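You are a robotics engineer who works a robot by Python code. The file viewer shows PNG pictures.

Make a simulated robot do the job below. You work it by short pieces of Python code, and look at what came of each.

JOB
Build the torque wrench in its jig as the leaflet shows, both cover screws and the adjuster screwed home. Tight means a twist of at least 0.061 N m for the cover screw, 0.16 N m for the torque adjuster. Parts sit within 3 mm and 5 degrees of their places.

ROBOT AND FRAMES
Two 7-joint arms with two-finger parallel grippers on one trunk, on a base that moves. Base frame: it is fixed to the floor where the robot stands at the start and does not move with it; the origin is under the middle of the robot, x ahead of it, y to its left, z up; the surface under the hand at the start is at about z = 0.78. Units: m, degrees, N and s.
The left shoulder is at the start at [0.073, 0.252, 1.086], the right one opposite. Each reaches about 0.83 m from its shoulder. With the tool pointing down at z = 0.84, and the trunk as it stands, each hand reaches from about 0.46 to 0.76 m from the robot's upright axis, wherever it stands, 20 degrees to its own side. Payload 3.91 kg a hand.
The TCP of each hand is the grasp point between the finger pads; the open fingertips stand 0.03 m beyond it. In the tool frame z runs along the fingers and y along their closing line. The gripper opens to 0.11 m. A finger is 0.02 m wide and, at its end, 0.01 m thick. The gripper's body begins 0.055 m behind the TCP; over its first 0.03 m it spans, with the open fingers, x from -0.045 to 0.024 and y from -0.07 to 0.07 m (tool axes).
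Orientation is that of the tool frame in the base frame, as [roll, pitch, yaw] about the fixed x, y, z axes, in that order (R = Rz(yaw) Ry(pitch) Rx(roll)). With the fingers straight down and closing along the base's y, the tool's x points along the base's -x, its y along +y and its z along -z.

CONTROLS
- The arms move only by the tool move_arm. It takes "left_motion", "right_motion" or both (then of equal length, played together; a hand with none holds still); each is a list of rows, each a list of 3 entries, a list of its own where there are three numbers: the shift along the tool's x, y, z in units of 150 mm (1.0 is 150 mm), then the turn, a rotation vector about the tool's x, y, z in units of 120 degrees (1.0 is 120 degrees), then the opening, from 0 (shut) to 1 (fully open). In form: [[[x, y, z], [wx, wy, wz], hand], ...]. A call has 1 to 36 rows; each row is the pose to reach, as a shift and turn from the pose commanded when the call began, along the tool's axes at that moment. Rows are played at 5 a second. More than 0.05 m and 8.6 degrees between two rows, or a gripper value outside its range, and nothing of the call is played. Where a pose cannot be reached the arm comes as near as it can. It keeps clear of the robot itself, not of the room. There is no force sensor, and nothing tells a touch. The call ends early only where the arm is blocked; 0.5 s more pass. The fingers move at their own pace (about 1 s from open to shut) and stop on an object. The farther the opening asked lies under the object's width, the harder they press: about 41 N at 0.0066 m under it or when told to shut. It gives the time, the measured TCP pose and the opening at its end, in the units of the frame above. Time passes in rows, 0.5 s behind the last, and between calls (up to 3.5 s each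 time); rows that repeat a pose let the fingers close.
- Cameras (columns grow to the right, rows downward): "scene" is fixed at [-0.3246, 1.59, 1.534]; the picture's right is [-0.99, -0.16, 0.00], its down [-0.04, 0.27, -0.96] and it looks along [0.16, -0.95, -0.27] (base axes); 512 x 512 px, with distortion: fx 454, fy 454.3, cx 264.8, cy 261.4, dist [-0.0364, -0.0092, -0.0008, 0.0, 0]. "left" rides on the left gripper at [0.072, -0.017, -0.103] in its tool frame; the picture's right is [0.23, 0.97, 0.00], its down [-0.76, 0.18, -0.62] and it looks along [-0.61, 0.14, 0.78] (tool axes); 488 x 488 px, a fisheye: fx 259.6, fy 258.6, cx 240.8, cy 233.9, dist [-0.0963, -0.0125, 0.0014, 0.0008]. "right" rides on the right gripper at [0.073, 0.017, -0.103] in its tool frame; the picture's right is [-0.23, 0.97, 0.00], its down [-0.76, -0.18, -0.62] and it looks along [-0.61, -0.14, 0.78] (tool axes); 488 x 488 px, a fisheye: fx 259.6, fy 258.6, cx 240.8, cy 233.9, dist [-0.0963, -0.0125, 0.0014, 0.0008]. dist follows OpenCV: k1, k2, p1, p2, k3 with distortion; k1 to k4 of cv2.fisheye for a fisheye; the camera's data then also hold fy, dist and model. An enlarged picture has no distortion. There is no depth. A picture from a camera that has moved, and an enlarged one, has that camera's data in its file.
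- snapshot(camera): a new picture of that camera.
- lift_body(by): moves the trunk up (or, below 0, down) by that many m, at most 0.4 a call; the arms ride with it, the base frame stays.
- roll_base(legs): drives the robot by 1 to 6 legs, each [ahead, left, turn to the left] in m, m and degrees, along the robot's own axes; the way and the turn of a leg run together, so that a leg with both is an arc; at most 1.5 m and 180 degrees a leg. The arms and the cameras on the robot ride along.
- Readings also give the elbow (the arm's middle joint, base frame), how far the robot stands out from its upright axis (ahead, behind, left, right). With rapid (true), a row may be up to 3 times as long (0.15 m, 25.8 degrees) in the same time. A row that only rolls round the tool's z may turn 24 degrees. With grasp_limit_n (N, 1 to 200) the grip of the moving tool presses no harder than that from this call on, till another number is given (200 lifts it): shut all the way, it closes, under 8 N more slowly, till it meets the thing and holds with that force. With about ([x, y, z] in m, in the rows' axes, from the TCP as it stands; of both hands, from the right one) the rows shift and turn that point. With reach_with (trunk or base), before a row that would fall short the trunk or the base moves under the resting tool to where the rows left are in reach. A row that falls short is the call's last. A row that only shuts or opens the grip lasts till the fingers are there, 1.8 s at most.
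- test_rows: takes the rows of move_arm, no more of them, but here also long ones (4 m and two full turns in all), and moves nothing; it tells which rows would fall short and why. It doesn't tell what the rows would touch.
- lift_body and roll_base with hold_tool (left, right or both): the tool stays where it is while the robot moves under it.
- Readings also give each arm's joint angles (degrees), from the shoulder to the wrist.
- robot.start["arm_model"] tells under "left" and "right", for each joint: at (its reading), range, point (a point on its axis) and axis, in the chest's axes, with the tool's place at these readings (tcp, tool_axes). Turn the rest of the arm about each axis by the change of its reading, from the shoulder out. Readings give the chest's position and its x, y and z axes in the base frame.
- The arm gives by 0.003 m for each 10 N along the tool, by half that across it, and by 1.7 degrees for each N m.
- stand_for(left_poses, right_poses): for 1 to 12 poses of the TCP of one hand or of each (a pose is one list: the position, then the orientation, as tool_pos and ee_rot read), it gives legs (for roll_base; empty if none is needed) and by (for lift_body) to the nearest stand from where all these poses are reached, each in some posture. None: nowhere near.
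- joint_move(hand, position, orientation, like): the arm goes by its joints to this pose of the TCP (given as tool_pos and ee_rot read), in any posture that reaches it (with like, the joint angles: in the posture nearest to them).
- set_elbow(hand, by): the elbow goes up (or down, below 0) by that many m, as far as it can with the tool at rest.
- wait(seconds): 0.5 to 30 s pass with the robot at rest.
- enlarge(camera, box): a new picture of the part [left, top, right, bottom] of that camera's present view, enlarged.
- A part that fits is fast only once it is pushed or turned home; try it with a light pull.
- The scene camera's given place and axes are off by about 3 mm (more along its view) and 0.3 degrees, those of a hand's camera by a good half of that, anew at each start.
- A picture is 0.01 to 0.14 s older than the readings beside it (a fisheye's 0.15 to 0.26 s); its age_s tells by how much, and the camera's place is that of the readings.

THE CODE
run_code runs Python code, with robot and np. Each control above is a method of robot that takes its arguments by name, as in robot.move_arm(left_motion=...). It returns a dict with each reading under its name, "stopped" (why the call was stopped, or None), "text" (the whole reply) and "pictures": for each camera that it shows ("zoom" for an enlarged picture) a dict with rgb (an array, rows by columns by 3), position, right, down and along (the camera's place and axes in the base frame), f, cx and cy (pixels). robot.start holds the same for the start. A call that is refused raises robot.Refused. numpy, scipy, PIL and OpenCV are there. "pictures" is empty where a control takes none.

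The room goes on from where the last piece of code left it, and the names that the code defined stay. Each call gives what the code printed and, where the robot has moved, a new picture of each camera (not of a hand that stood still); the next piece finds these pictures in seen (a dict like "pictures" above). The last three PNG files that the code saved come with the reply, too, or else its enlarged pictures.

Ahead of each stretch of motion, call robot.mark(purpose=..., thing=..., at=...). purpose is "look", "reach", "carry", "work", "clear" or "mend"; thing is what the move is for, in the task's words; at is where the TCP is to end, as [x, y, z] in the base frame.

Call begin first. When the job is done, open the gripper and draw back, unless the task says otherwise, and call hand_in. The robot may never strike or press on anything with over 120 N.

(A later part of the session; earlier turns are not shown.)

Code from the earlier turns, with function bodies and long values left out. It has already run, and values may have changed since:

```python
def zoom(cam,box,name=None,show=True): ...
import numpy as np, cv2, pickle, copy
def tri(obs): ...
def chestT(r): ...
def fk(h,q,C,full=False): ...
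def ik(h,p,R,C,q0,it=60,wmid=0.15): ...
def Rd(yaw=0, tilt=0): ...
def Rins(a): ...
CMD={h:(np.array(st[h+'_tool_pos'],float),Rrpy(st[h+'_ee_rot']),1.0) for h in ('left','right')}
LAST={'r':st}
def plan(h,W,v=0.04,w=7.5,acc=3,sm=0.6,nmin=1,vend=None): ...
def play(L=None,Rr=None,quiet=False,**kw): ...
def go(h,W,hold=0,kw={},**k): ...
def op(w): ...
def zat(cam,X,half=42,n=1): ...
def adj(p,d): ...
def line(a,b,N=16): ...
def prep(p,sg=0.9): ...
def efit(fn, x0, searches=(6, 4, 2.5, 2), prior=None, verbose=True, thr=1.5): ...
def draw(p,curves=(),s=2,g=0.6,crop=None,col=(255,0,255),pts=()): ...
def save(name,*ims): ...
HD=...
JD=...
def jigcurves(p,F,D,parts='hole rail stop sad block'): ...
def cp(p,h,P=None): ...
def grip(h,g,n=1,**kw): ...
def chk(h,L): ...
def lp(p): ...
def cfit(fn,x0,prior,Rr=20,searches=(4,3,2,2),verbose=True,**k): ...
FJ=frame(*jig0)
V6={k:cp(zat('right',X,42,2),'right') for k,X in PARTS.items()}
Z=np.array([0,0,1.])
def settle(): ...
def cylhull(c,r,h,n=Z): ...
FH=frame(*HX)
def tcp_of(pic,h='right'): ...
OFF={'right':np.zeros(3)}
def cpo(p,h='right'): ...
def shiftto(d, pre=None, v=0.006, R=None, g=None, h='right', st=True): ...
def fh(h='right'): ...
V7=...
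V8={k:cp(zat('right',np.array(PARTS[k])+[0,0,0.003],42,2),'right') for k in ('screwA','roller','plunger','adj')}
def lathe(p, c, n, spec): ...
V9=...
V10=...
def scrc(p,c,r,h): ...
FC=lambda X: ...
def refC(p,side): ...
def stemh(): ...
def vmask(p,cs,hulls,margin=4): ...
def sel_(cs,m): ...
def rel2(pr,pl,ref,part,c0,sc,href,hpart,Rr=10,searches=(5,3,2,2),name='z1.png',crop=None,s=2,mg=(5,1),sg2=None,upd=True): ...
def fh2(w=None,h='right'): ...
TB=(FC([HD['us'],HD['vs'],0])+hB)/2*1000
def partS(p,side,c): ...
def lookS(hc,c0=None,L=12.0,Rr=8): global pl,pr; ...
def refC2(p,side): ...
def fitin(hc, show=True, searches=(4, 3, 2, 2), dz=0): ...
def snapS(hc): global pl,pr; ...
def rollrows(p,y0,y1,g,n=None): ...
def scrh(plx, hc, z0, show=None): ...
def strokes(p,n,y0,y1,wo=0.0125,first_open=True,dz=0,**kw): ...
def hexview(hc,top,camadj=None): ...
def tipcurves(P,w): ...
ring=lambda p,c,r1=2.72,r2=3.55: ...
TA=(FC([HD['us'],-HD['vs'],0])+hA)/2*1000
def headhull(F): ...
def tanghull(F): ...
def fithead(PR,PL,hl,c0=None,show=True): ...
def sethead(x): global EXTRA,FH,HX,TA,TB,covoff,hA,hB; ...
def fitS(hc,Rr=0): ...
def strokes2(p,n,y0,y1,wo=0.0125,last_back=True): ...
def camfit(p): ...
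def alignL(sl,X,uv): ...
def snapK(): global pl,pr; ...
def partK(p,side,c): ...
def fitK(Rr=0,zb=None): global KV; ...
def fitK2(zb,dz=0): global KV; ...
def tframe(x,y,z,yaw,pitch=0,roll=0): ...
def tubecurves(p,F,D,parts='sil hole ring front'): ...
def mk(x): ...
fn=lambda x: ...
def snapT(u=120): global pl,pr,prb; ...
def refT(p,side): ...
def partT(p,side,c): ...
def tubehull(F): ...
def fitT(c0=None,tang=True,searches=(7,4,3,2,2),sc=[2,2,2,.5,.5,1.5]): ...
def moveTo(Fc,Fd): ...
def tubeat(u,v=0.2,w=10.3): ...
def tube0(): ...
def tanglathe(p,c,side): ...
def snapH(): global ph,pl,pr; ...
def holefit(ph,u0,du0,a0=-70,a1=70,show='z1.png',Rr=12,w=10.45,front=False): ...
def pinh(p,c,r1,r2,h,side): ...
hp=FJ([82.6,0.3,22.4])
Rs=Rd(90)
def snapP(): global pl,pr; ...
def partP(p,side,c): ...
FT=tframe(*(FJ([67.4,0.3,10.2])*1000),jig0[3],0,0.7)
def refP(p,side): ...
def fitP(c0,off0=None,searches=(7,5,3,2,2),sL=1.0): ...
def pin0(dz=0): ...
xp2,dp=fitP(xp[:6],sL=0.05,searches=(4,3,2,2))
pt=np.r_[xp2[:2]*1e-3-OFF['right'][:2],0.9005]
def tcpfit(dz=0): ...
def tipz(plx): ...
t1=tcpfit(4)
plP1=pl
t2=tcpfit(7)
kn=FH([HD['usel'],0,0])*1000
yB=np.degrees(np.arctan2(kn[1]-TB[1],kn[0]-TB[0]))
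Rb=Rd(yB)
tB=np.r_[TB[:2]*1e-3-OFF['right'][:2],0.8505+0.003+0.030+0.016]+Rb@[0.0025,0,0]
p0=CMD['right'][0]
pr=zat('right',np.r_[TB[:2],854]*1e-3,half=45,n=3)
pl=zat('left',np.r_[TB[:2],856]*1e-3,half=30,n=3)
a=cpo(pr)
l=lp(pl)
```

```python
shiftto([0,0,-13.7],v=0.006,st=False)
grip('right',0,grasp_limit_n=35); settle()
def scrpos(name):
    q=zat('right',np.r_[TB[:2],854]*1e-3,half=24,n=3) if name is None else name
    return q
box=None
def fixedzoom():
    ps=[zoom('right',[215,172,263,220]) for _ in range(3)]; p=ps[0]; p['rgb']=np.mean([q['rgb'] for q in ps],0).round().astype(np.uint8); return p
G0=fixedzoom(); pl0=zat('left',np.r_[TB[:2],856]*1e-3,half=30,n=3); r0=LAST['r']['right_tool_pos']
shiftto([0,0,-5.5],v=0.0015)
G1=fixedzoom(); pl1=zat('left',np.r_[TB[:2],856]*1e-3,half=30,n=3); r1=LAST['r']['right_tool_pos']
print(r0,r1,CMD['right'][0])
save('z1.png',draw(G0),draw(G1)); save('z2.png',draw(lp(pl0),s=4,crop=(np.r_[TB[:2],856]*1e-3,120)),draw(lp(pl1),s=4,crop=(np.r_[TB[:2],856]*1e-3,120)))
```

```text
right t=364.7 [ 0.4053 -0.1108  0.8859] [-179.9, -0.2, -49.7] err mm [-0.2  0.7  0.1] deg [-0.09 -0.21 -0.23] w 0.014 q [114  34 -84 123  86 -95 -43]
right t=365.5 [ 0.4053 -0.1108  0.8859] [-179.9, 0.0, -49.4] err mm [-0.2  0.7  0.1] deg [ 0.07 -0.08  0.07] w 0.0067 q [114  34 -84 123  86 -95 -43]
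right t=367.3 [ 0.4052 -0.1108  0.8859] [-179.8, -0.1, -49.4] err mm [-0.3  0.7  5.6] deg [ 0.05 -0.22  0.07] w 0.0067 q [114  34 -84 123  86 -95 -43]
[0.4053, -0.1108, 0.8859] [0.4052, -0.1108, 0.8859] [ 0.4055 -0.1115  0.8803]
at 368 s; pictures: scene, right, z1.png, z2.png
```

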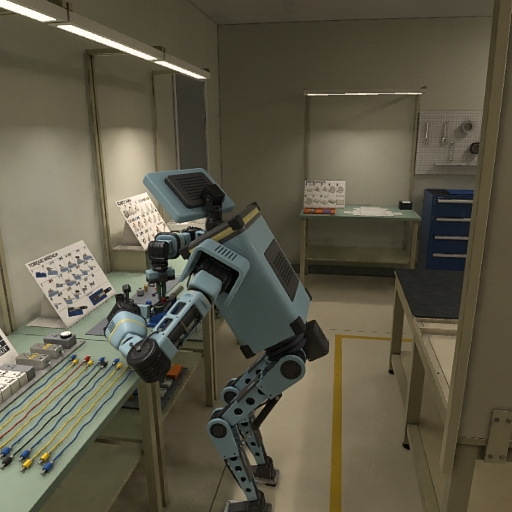

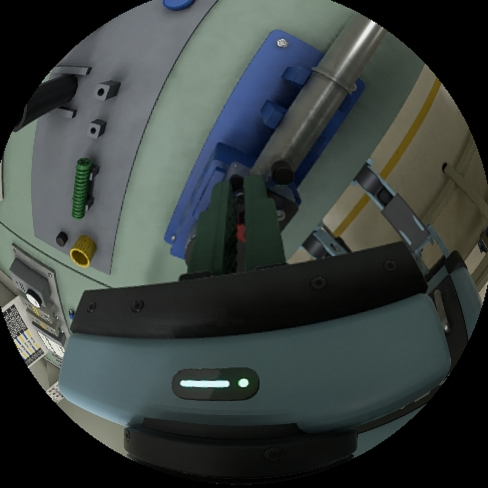

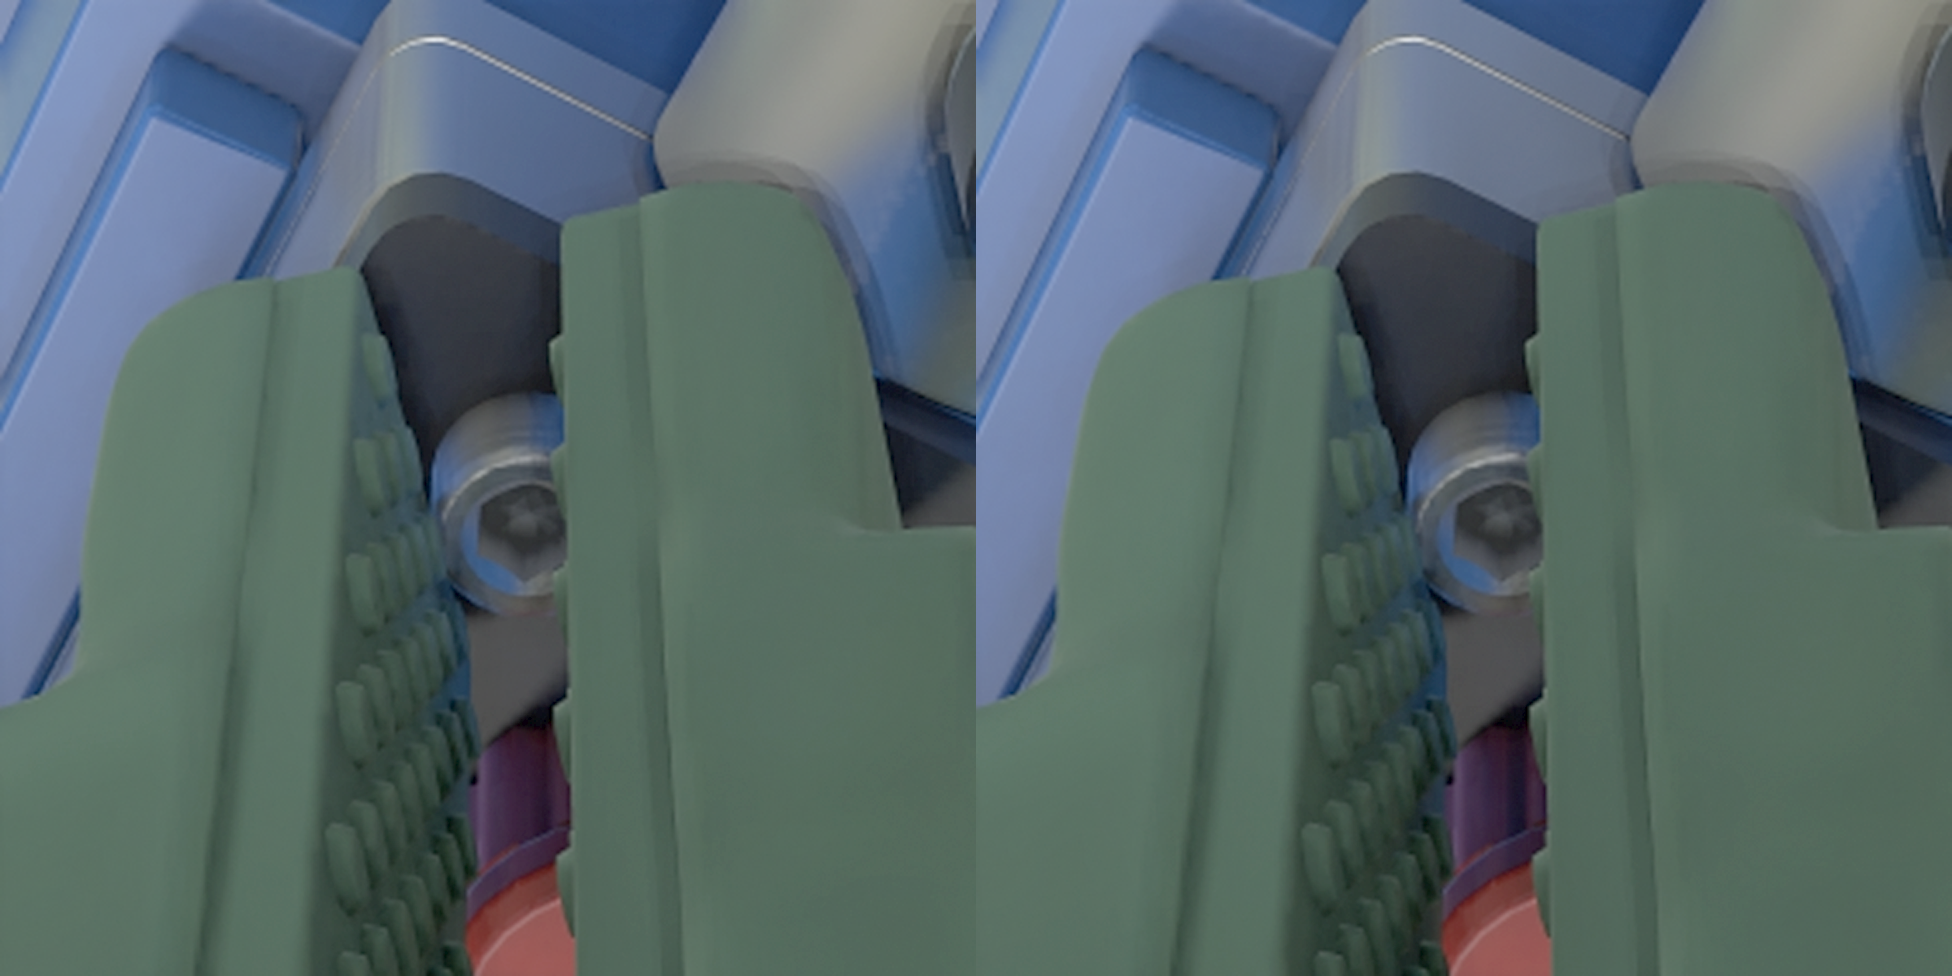

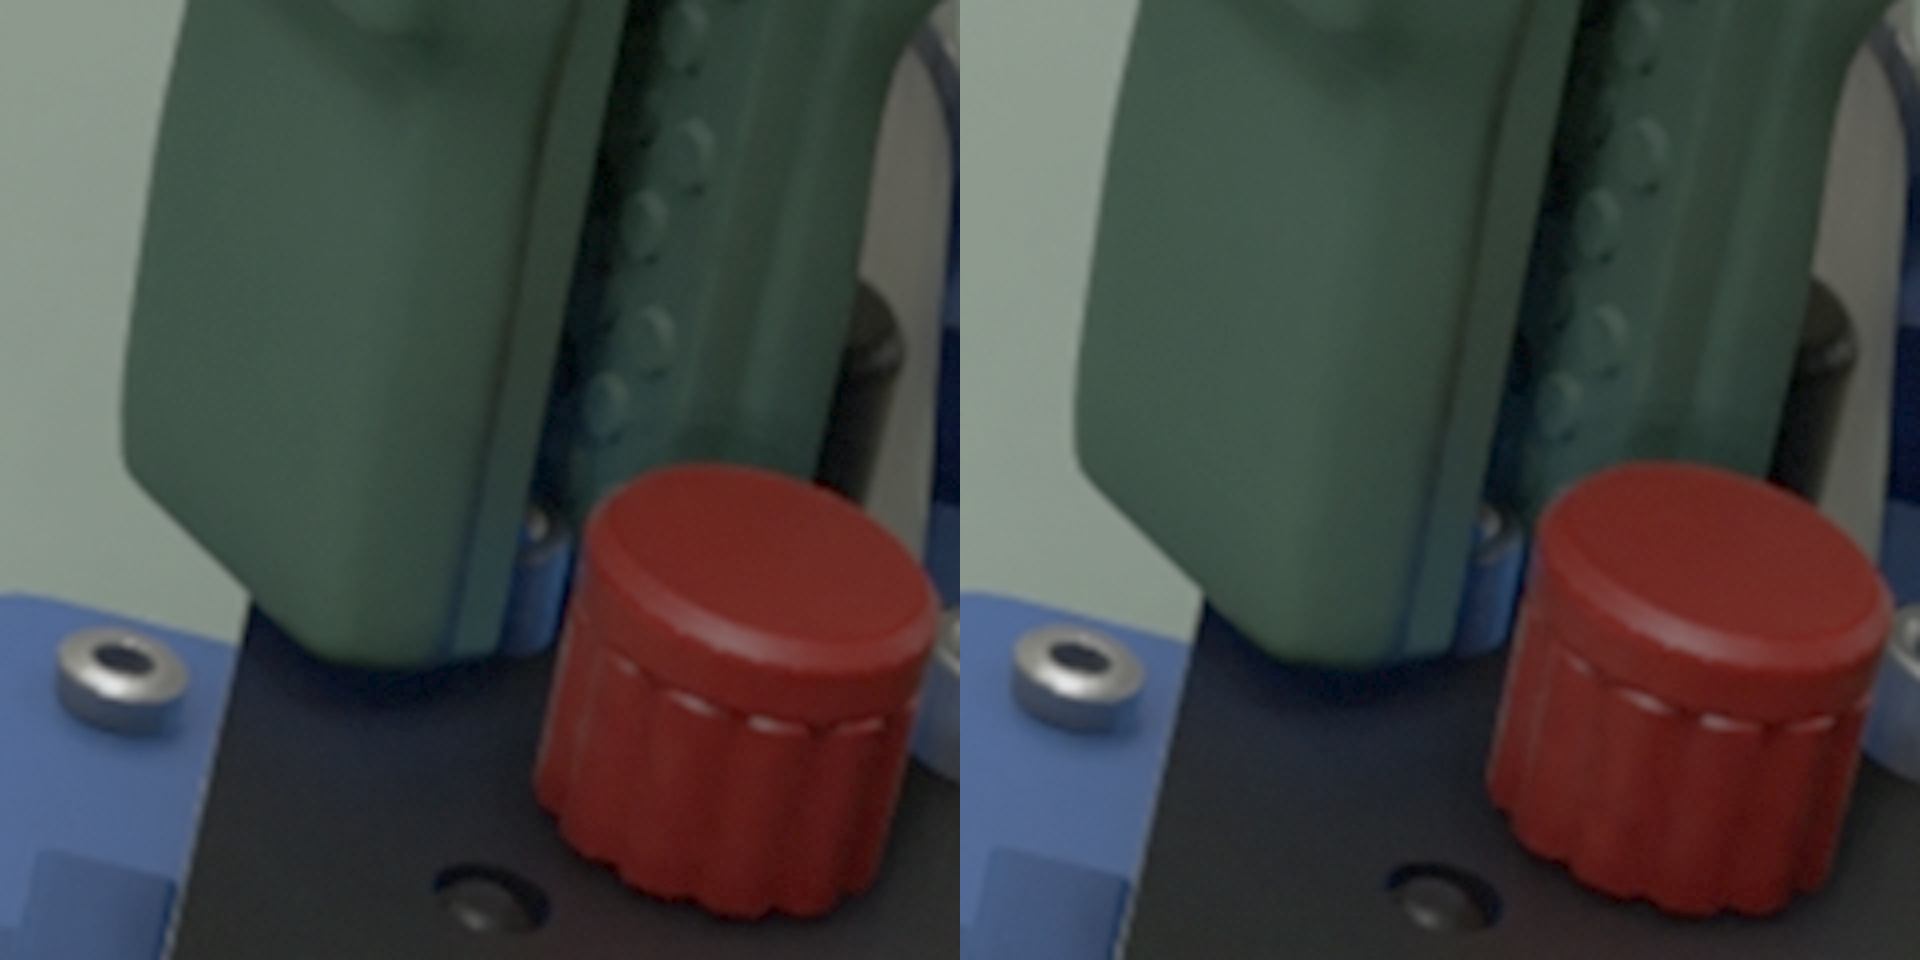

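```python
shiftto([0,0,-2.7],v=0.0015)
G2=fixedzoom(); r2=LAST['r']['right_tool_pos']; print(r2,CMD['right'][0])
def shift_(A,B,box):
    x0,y0,x1,y1=box; a=cv2.cvtColor(A['rgb'],cv2.COLOR_RGB2GRAY).astype(np.float32)[y0:y1,x0:x1]; b=cv2.cvtColor(B['rgb'],cv2.COLOR_RGB2GRAY).astype(np.float32)[y0:y1,x0:x1]
    M=np.eye(2,3,dtype=np.float32); _,M=cv2.findTransformECC(a,b,M,cv2.MOTION_TRANSLATION,(3,100,1e-5),None,5); return M[:,2]
print(shift_(G0,G1,(40,10,300,105)),shift_(G0,G2,(40,10,300,105)),'px; 1 mm of slide is about 5 px')
```

```text
right t=368.7 [ 0.4052 -0.1108  0.8859] [-179.9, -0.4, -49.3] err mm [-0.3  0.7  8.3] deg [-0.24 -0.34  0.17] w 0.0067 q [114  34 -84 122  86 -95 -43]
[0.4052, -0.1108, 0.8859] [ 0.4055 -0.1115  0.8776]
[ 0.4674 -0.0579] [0.573  0.1705] px; 1 mm of slide is about 5 px
at 369 s; pictures: scene, 1557_zoom.png, 1558_zoom.png, 1559_zoom.png
```

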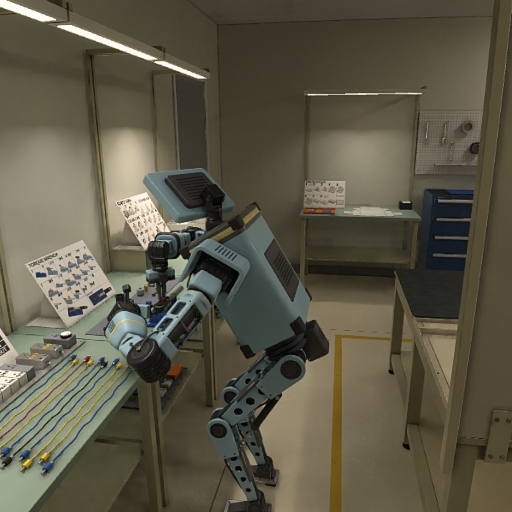

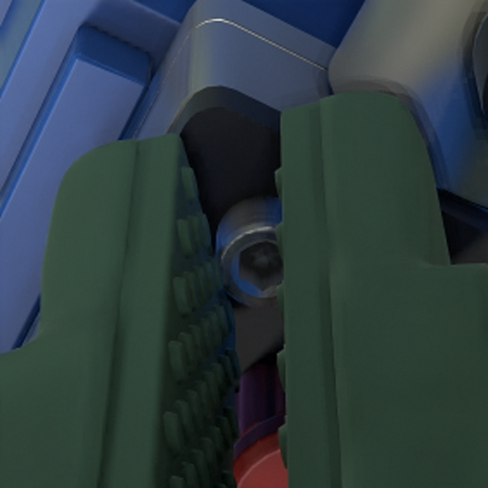

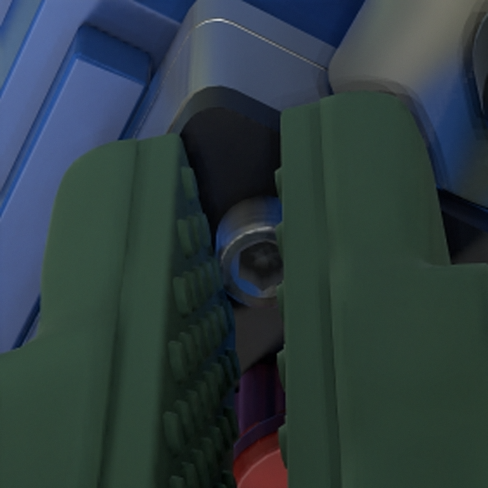

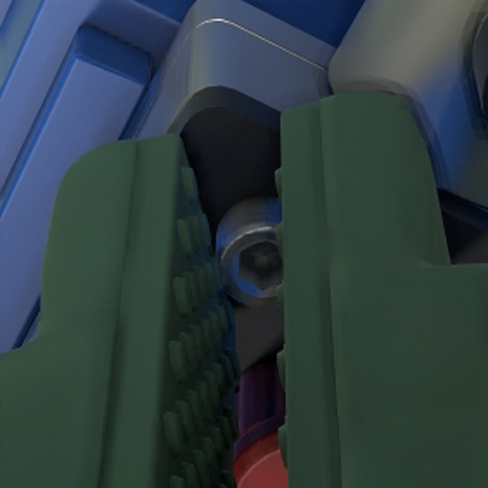

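```python
import inspect
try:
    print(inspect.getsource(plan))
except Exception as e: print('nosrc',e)
import dis
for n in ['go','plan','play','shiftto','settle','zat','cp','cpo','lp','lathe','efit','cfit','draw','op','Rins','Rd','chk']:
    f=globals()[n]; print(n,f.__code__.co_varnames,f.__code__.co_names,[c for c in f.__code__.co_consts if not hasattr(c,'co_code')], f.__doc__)
print(Rins(20)); print(Rd(0,20)); print(Rd(90,20))
for V in (V6,V7,V8,V9,V10): print({k:np.round(v['position'],3) for k,v in V.items()})
a=robot.snapshot(camera='scene');b=robot.snapshot(camera='left');c=robot.snapshot(camera='right')
print(a['text'])
save('z1.png',a['pictures']['scene']['rgb'],b['pictures']['left']['rgb'],c['pictures']['right']['rgb'])
```

```text
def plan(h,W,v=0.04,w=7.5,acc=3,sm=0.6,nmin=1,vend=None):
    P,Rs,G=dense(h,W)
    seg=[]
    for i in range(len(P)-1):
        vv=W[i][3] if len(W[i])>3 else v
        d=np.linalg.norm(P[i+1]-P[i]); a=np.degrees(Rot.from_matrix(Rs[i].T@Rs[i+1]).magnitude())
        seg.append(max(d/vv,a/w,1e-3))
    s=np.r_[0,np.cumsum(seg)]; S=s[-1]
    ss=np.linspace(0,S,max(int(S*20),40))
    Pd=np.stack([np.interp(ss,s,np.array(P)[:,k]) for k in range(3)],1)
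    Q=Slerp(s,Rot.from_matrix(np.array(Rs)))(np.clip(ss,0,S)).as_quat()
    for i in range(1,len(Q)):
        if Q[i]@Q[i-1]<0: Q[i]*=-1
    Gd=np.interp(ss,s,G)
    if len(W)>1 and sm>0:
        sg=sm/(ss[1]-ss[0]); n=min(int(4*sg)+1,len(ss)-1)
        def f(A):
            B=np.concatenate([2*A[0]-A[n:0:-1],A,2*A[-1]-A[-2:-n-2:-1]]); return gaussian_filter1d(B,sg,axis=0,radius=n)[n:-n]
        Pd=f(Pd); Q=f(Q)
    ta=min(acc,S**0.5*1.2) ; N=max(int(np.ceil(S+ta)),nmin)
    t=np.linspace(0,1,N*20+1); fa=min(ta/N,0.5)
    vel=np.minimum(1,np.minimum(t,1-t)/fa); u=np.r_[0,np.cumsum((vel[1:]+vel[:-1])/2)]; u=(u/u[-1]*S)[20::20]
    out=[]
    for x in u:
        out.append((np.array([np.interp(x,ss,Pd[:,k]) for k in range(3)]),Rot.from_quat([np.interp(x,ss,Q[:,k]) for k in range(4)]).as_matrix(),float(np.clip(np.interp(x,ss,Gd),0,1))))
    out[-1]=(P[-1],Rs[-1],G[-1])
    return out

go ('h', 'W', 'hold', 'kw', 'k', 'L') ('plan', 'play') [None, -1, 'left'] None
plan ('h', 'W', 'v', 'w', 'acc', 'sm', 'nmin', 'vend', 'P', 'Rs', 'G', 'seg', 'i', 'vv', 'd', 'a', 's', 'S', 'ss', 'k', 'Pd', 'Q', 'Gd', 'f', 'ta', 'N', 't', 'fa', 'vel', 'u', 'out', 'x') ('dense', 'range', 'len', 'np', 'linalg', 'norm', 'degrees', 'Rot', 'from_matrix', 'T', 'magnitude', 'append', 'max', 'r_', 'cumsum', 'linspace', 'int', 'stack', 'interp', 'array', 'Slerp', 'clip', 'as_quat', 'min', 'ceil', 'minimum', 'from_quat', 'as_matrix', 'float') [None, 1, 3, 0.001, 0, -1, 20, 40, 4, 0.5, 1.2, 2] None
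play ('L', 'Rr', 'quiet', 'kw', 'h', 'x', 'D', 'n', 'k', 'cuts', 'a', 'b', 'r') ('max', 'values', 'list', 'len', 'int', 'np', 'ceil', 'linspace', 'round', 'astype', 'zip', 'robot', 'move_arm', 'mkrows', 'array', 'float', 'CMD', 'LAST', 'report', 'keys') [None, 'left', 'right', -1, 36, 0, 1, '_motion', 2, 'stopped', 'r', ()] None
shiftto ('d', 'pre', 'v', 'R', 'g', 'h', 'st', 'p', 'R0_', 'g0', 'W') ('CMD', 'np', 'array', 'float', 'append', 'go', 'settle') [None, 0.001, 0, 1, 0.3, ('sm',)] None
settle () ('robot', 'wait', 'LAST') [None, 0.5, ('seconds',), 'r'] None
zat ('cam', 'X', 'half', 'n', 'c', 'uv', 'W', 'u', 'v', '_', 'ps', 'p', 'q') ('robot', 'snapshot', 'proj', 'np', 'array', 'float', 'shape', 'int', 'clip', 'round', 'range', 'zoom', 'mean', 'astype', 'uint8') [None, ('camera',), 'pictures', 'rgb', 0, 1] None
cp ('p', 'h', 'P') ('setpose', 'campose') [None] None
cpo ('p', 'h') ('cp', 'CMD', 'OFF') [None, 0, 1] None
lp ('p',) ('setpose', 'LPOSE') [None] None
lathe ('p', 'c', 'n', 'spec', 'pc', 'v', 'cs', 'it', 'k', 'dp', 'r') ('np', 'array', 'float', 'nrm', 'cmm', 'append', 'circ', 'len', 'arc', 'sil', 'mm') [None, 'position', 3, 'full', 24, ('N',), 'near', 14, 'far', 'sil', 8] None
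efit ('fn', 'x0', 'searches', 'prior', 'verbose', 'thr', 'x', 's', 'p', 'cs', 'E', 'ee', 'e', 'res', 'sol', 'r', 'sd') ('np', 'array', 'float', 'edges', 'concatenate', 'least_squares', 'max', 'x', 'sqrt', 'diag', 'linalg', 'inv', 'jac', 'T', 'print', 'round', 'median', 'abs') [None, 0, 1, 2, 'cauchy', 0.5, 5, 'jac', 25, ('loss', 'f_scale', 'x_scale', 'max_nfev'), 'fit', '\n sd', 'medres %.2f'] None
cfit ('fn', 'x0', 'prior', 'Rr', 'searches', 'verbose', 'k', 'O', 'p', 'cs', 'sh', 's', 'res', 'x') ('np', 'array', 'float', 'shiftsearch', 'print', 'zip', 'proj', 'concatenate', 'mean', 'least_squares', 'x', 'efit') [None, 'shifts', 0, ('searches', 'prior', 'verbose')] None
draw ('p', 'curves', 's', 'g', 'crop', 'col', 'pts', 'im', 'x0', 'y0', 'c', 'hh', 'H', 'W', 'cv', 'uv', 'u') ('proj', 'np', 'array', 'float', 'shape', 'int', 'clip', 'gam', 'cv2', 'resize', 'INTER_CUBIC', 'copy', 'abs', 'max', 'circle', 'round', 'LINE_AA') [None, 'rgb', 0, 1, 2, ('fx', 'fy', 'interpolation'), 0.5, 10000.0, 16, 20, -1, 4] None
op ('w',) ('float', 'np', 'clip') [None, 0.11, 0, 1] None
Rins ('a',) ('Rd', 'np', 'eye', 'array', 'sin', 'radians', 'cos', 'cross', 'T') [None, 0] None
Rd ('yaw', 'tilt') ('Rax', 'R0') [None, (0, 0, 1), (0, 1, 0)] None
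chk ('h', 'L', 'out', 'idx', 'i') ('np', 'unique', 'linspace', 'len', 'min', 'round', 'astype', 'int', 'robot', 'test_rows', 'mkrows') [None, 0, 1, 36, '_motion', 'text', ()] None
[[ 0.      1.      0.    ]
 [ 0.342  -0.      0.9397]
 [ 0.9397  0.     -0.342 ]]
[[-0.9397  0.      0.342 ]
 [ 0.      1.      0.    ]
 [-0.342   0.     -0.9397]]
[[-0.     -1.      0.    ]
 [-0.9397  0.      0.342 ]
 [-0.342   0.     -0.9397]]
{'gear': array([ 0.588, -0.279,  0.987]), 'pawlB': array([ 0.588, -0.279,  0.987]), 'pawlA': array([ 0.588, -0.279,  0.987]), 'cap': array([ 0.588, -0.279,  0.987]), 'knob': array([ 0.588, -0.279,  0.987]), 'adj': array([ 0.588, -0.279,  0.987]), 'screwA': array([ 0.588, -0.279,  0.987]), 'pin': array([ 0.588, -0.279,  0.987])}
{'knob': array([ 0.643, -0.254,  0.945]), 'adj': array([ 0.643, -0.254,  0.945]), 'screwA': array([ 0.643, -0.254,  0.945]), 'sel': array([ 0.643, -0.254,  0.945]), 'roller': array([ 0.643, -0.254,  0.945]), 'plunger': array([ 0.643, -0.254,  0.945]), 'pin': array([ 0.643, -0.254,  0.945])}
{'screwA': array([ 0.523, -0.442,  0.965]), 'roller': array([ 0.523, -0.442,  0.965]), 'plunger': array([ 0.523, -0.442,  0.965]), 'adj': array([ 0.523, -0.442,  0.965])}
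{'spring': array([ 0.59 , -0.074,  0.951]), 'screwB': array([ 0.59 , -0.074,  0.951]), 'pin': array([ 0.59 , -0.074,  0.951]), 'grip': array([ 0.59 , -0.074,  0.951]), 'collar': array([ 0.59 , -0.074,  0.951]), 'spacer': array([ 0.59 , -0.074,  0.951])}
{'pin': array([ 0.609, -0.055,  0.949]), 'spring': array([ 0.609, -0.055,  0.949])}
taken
at 369 s; pictures: z1.png
```

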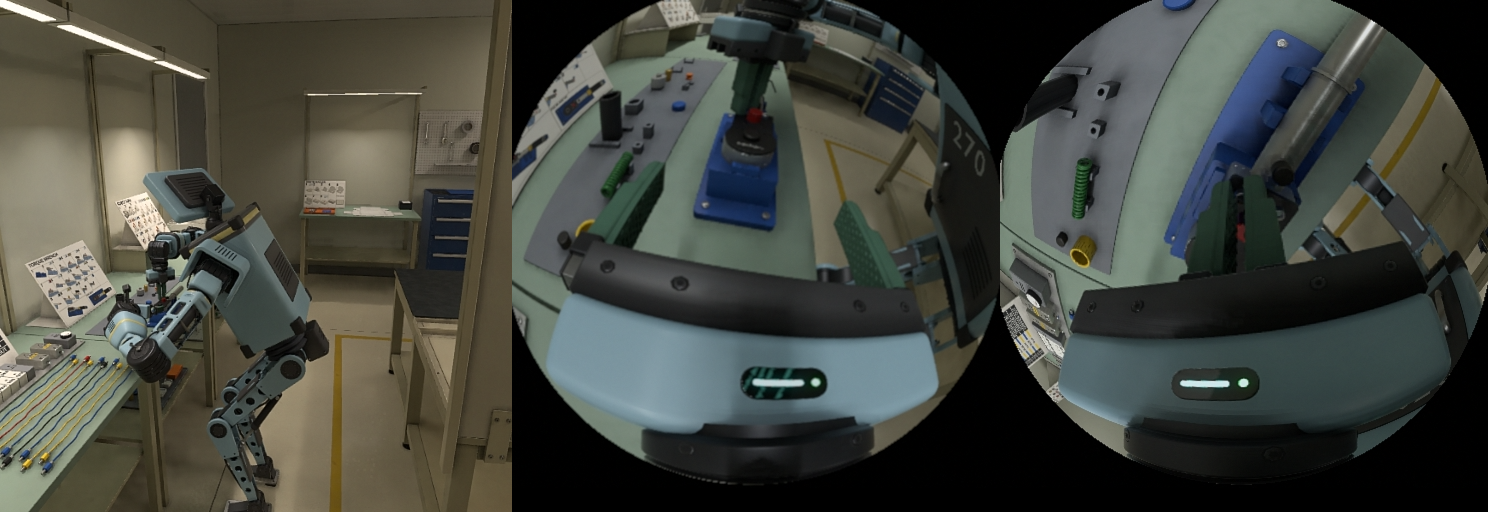

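```python
import os
print([f for f in os.listdir('.') if f.endswith('png')])
z=zoom('scene',[20,236,116,332],show=False)
save('z1.png',z['rgb'],V7['roller']['rgb'],V8['roller']['rgb'])
save('z2.png',V7['plunger']['rgb'],V8['plunger']['rgb'],V8['adj']['rgb'],V7['adj']['rgb'])
save('z3.png',V9['spring']['rgb'],V9['grip']['rgb'],V9['collar']['rgb'],V9['spacer']['rgb'])
```

```text
['z3.png', 'z1.png', 'z2.png']
at 369 s; pictures: z1.png, z2.png, z3.png
```

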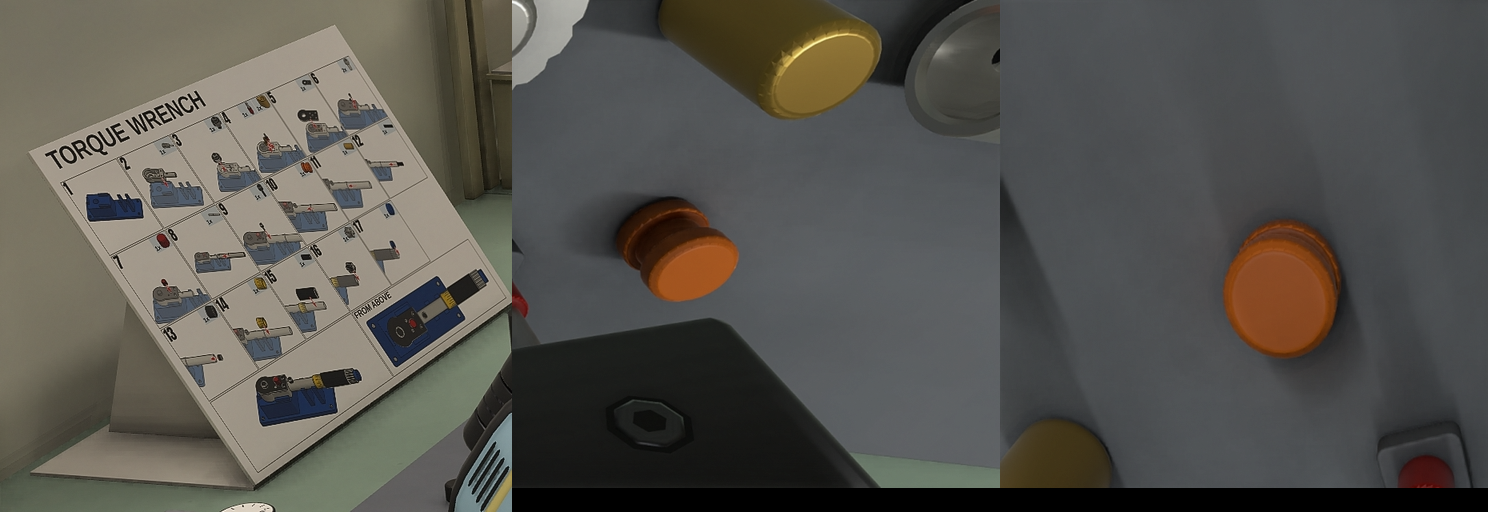

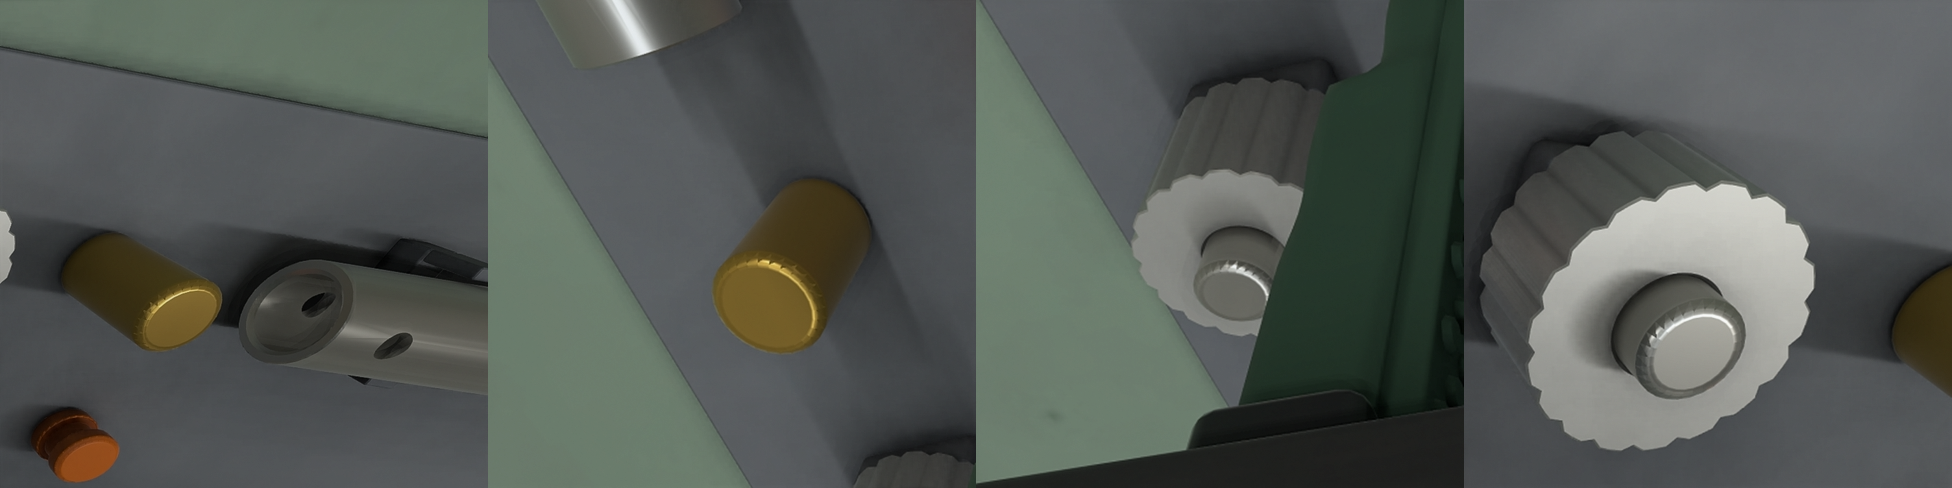

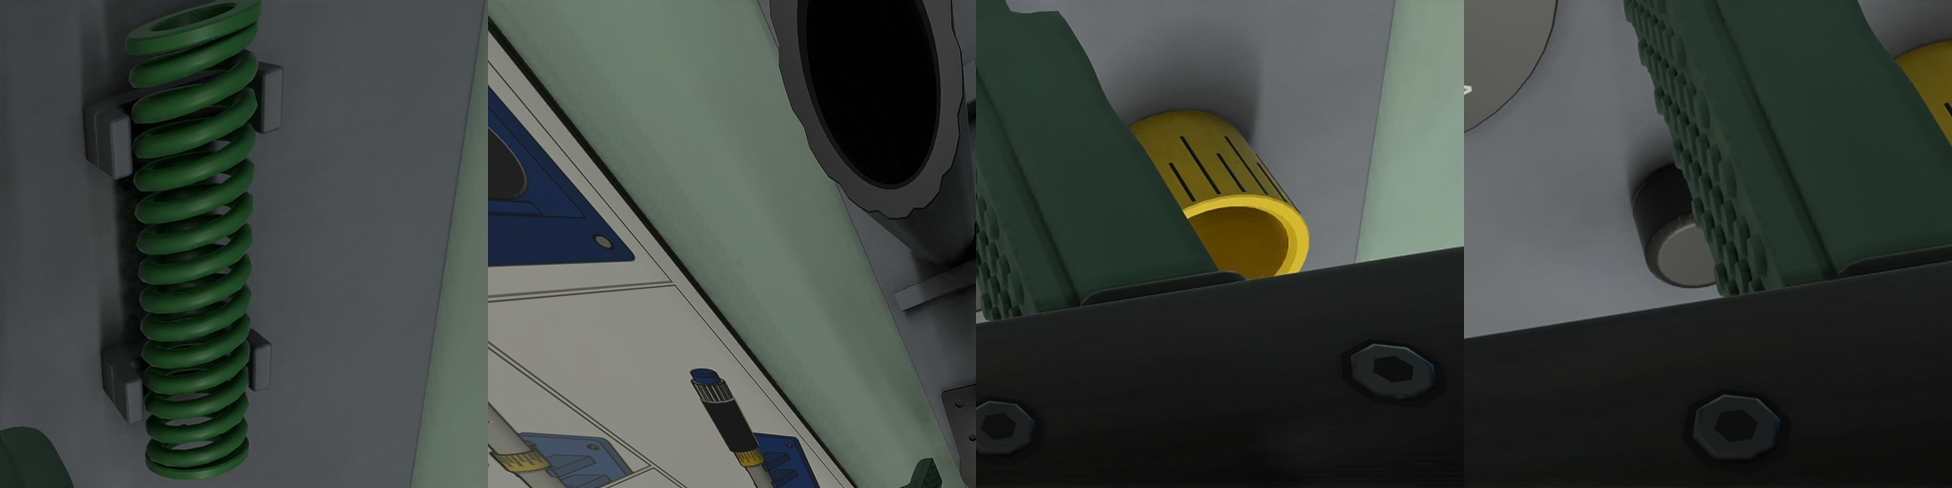

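```python
def views(name,Vs): return [V[name] for V in Vs if name in V]
# roller: x,y,ztop,R,rface,tfl,H,rw
Ps=views('roller',(V7,V8))
print(tri([(Ps[0],(690-512,268)),(Ps[1],(1281-1000,298))]))
def rollerc(p,x):
    c=x[:3];R,rf,t,H=x[3:7]
    return lathe(p,c,Z,[('full',0,rf),('far',R-rf,R,70),('near',t,R,70),('near',H,R,60)])
def fnR(x): return [(p if i==0 else adj(p,np.r_[x[7:10],0,0,0]),rollerc(p,x)) for i,p in enumerate(Ps)]
c=tri([(Ps[0],(690-512,268)),(Ps[1],(1281-1000,298))]); c=c[0] if isinstance(c,tuple) else c
x0=np.r_[np.array(c)*1000,8.3,7.1,4.0,14.5,0,0,0]
x=efit(fnR,x0,searches=(6,4,3,2),prior=lambda y:np.r_[(y-x0)[3:7]/2,y[7:]/0.3])
XR=x
o=fnR(x); save('z1.png',*[draw(p,cs,s=5,crop=(x[:3]*1e-3-[0,0,0.006],95)) for p,cs in o])
Pp=views('plunger',(V7,V8))
c=tri([(Pp[0],(181,316)),(Pp[1],(766-488,303))]); c=c[0] if isinstance(c,tuple) else c
def plungerc(p,x):
    c=x[:3];R,rf,H=x[3:6]
    return lathe(p,c,Z,[('full',0,rf),('sil',2,R,H-2),('near',H-0.8,R,70)])
def fnP(x): return [(p if i==0 else adj(p,np.r_[x[6:9],0,0,0]),plungerc(p,x)) for i,p in enumerate(Pp)]
x0=np.r_[np.array(c)*1000,8.3,6.8,31,0,0,0]; print(x0)
x=efit(fnP,x0,searches=(8,5,3,2),prior=lambda y:np.r_[(y-x0)[3:6]/2,y[6:]/0.3]); XP=x
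o=fnP(x); save('z2.png',*[draw(p,cs,s=4,crop=(x[:3]*1e-3-[0,0,0.012],120)) for p,cs in o])
```

```text
(array([ 0.5534, -0.4049,  0.7974]), array([0.0358, 0.0358]))
fit [ 553.71 -404.72  799.57    8.26    7.14    4.77   15.94   -0.1     0.03   -0.08] 
 sd [0.14 0.22 0.22 0.06 0.05 0.2  0.19 0.13 0.29 0.3 ] medres 0.08
[ 602.5512 -384.4328  814.7196    8.3       6.8      31.        0.        0.        0.    ]
fit [ 602.25 -384.01  816.06    8.32    6.93   33.37    0.05   -0.04    0.07] 
 sd [0.09 0.22 0.24 0.06 0.06 0.26 0.15 0.3  0.28] medres 0.05
at 369 s; pictures: z1.png, z2.png
```

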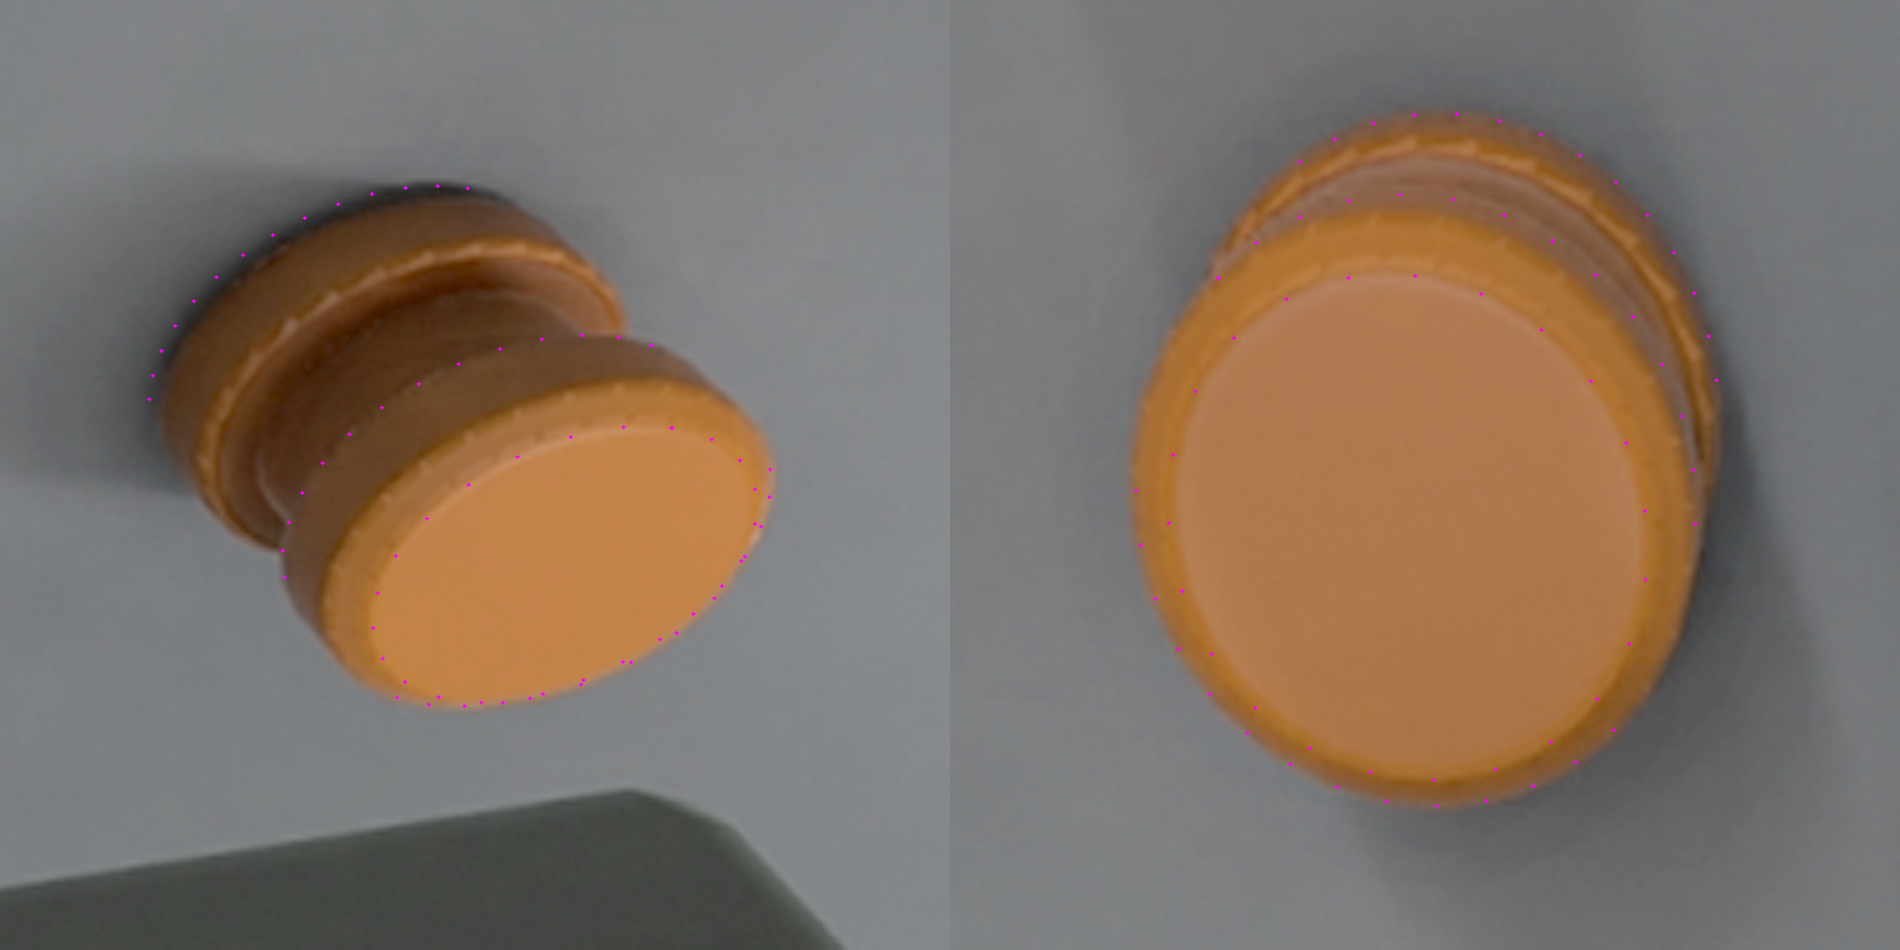

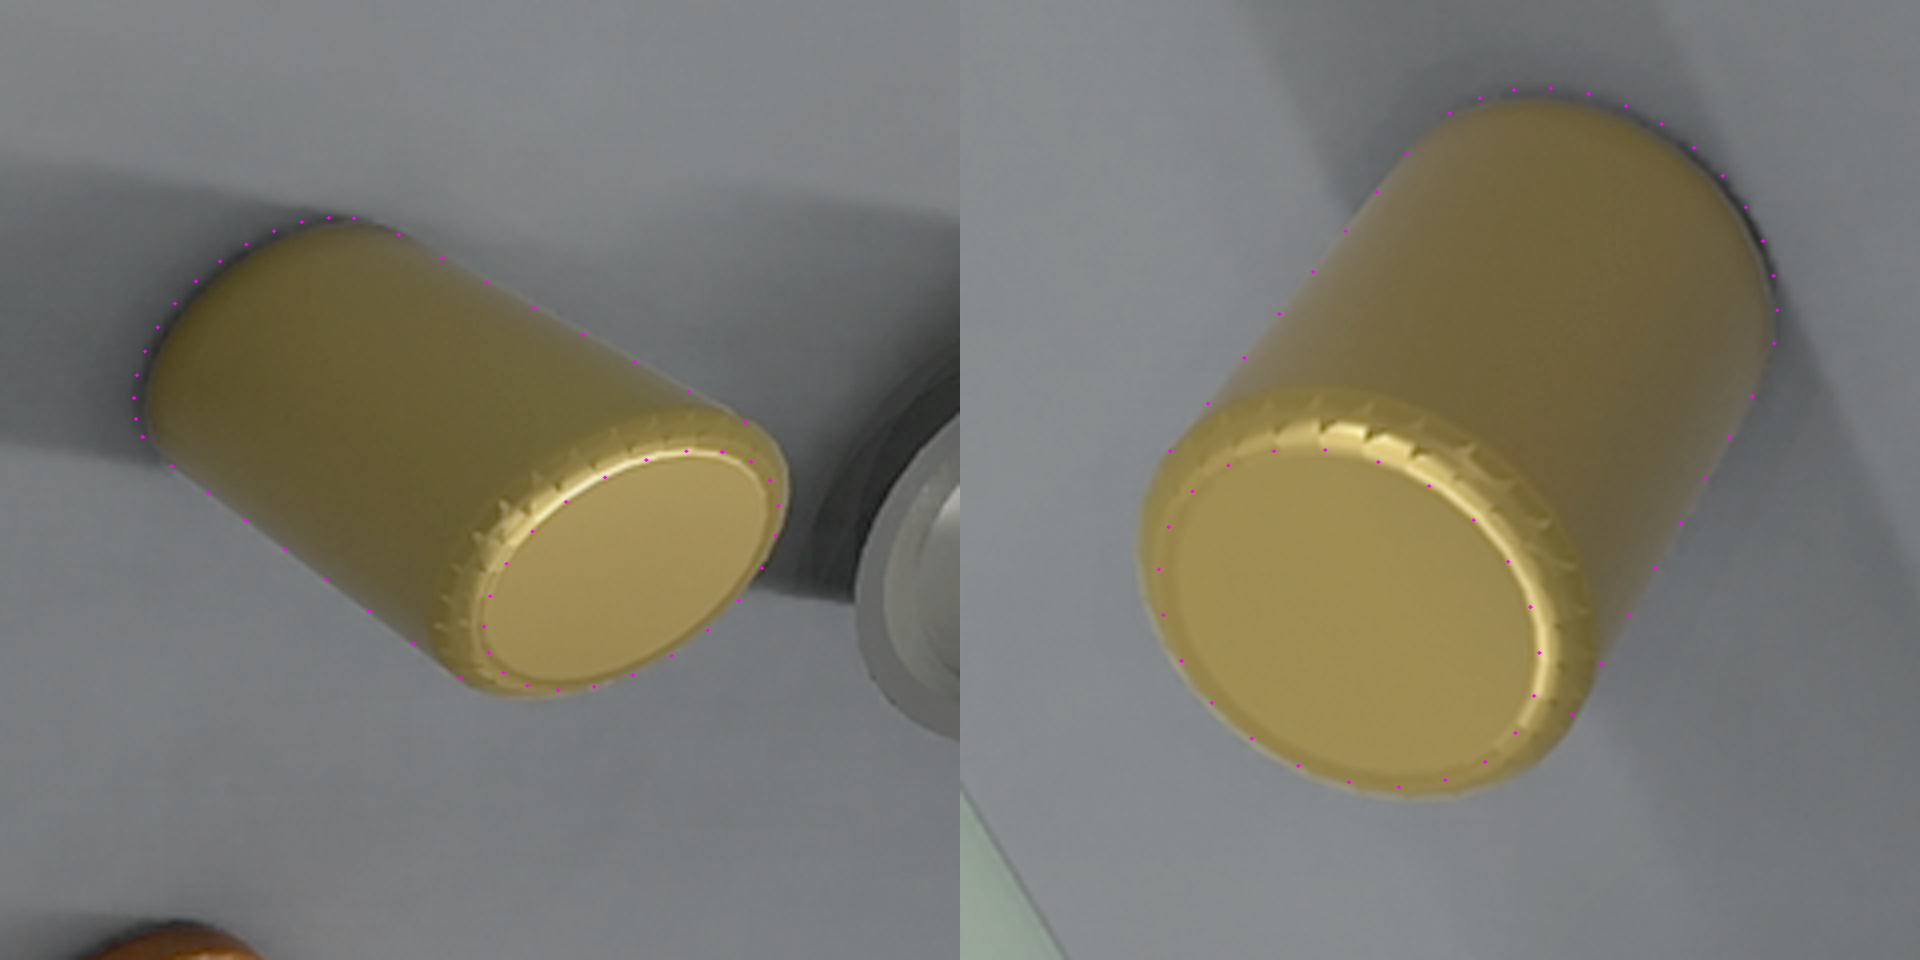

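```python
C=chestT(LAST['r']); q0=np.array(LAST['r']['right_joint angles'])
print(fk('right',q0,C)[0])
def simpath(h,L,q,C,verb=True):
    out=[];mg=999;me=0
    for p,R,g in L:
        q,e,m,el=ik(h,p,R,C,q,it=20); mg=min(mg,m); me=max(me,e); out.append(q)
    P=fk(h,q,C,True)[3]
    if verb: print('  q',q.round(0),'minmargin %.0f maxerr %.4f'%(mg,me),'elbow',P[3].round(3),'wrist',P[5].round(3),'sum|dq|',np.abs(np.diff(out,axis=0)).sum(0).round(0))
    return q
def planfrom(h,start,W,**k):
    old=CMD[h]; CMD[h]=start
    try: return plan(h,W,**k)
    finally: CMD[h]=old
al=12
for yaw in (60,30,0,-30,-60):
    print('yaw',yaw)
    Rp=Rd(yaw,al); pp=np.array([0.5537,-0.4047,0.796])-Rp[:,2]*0.03
    L1=plan('right',[(CMD['right'][0]+[0,0,0.04],Rb,0.1),(pp+[0,0,0.06],Rp,0.3),(pp,Rp,0.3)]); q=simpath('right',L1,q0,C)
    Ri=Rins(al); pi=np.array([0.390,-0.335,0.839])-Ri[:,2]*0.03
    L2=planfrom('right',L1[-1],[(pp+[0,0,0.05],Rp,0.3),(pi+[0,-0.02,0.01],Ri,0.3),(pi,Ri,0.3)]); q=simpath('right',L2,q,C)
    print(len(L1),len(L2))
```

```text
[ 0.4058 -0.1112  0.8866]
yaw 60
  q [107.  64. -85.  88.  92. -74. -38.] minmargin 21 maxerr 0.0000 elbow [ 0.24  -0.54   1.051] wrist [ 0.531 -0.444  1.011] sum|dq| [27. 31. 12. 34. 11. 17.  7.]
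  q [ 24.  61.   0.  94. 139. -85.  86.] minmargin 8 maxerr 0.0000 elbow [ 0.084 -0.544  0.924] wrist [ 0.39  -0.55   0.885] sum|dq| [ 96.  35. 100.  36.  81.  49. 124.]
16 26
yaw 30
  q [107.  66. -84.  94.  84. -71.  -2.] minmargin 21 maxerr 0.0000 elbow [ 0.231 -0.545  1.051] wrist [ 0.514 -0.428  1.011] sum|dq| [28. 33. 13. 29. 16. 19. 41.]
  q [ 24.  64.  -3.  94. 142. -83.  84.] minmargin 7 maxerr 0.0000 elbow [ 0.086 -0.552  0.939] wrist [ 0.39  -0.55   0.885] sum|dq| [91. 30. 85. 27. 88. 38. 86.]
19 24
yaw 0
  q [107.  65. -85.  98.  77. -73.  34.] minmargin 21 maxerr 0.0000 elbow [ 0.235 -0.543  1.051] wrist [ 0.508 -0.405  1.011] sum|dq| [28. 32. 14. 25. 23. 17. 76.]
  q [ 26.  71. -12.  94. 149. -79.  78.] minmargin 4 maxerr 0.0000 elbow [ 0.094 -0.565  0.97 ] wrist [ 0.39  -0.55   0.885] sum|dq| [88. 25. 73. 20. 94. 25. 44.]
23 21
yaw -30
  q [110.  63. -89.  98.  73. -78.  67.] minmargin 21 maxerr 0.0000 elbow [ 0.249 -0.535  1.054] wrist [ 0.514 -0.382  1.011] sum|dq| [ 26.  30.  12.  25.  27.  13. 110.]
  q [ 32.  76. -22.  94. 155. -77.  73.] minmargin 3 maxerr 0.0000 elbow [ 0.102 -0.572  0.995] wrist [ 0.39  -0.55   0.885] sum|dq| [85. 25. 66. 13. 95. 14. 12.]
27 19
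yaw -60
  q [ 140.   53. -131.   95.   87.  -66. -172.] minmargin 0 maxerr 0.4591 elbow [ 0.287 -0.504  1.141] wrist [ 0.531 -0.365  1.011] sum|dq| [ 25.  24.  41.  28.  18.  33. 129.]
  q [  50.   17.   38.   79.  108. -115. -172.] minmargin 0 maxerr 0.5139 elbow [ 0.196 -0.368  0.799] wrist [ 0.426 -0.568  0.848] sum|dq| [ 98.  72. 169.  21.  45.  49.   0.]
29 18
at 369 s; pictures: none, as the robot has not moved
```

```python
AL=12
def pickpose(c,R,x0,d):
    # c: centre of the part's top (m); its axis crosses the fingertip plane x0 mm toward the camera side, d mm under the top
    return np.array(c)-[0,0,d*1e-3]-R[:,0]*x0*1e-3-R[:,2]*0.03
Rp=Rd(-30,AL); pp=pickpose(XR[:3]*1e-3,Rp,6,3.5)
p=CMD['right'][0].copy()
robot.mark(purpose='clear',thing='cover screw',at=(p+[0,0,0.05]).tolist())
go('right',[(p+[0,0,0.0078],Rb,0,0.004)])
grip('right',op(0.0135))
W=[(p+[0,0,0.032],Rb,op(0.0135),0.015),(p+[0.02,-0.03,0.055],Rb,op(0.02)),(pp+[-0.01,0.03,0.075],Rp,op(0.028)),(pp+[0,0,0.022],Rp,op(0.028),0.025)]
L=plan('right',W,w=8.0); print(len(L),chk('right',L))
robot.mark(purpose='reach',thing='orange roller',at=pp.tolist())
play(None,L); settle()
H1=cp(zat('right',XR[:3]*1e-3,48,2),'right')
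save('z1.png',draw(H1,rollerc(H1,XR)+tipcurves(CMD['right'],0.028),s=2))
```

```text
right t=370.2 [ 0.4053 -0.1108  0.8859] [179.9, -0.1, -49.4] err mm [-0.2  0.7  0.5] deg [-0.14  0.01  0.07] w 0.0067 q [114  34 -84 123  86 -95 -43]
right t=370.8 [ 0.4053 -0.1109  0.8859] [179.9, -0.1, -49.4] err mm [-0.2  0.6  0.5] deg [-0.14  0.01  0.07] w 0.0139 q [114  34 -84 123  86 -95 -43]
29 every row is in reach
right t=376.9 [ 0.5535 -0.4042  0.8485] [-179.9, 12.0, 150.1] err mm [ 0.1  0.3 -0.2] deg [-0.08  0.05  0.08] w 0.0277 q [106  62 -79  97  72 -84  65]
at 377 s; pictures: scene, right, z1.png
```

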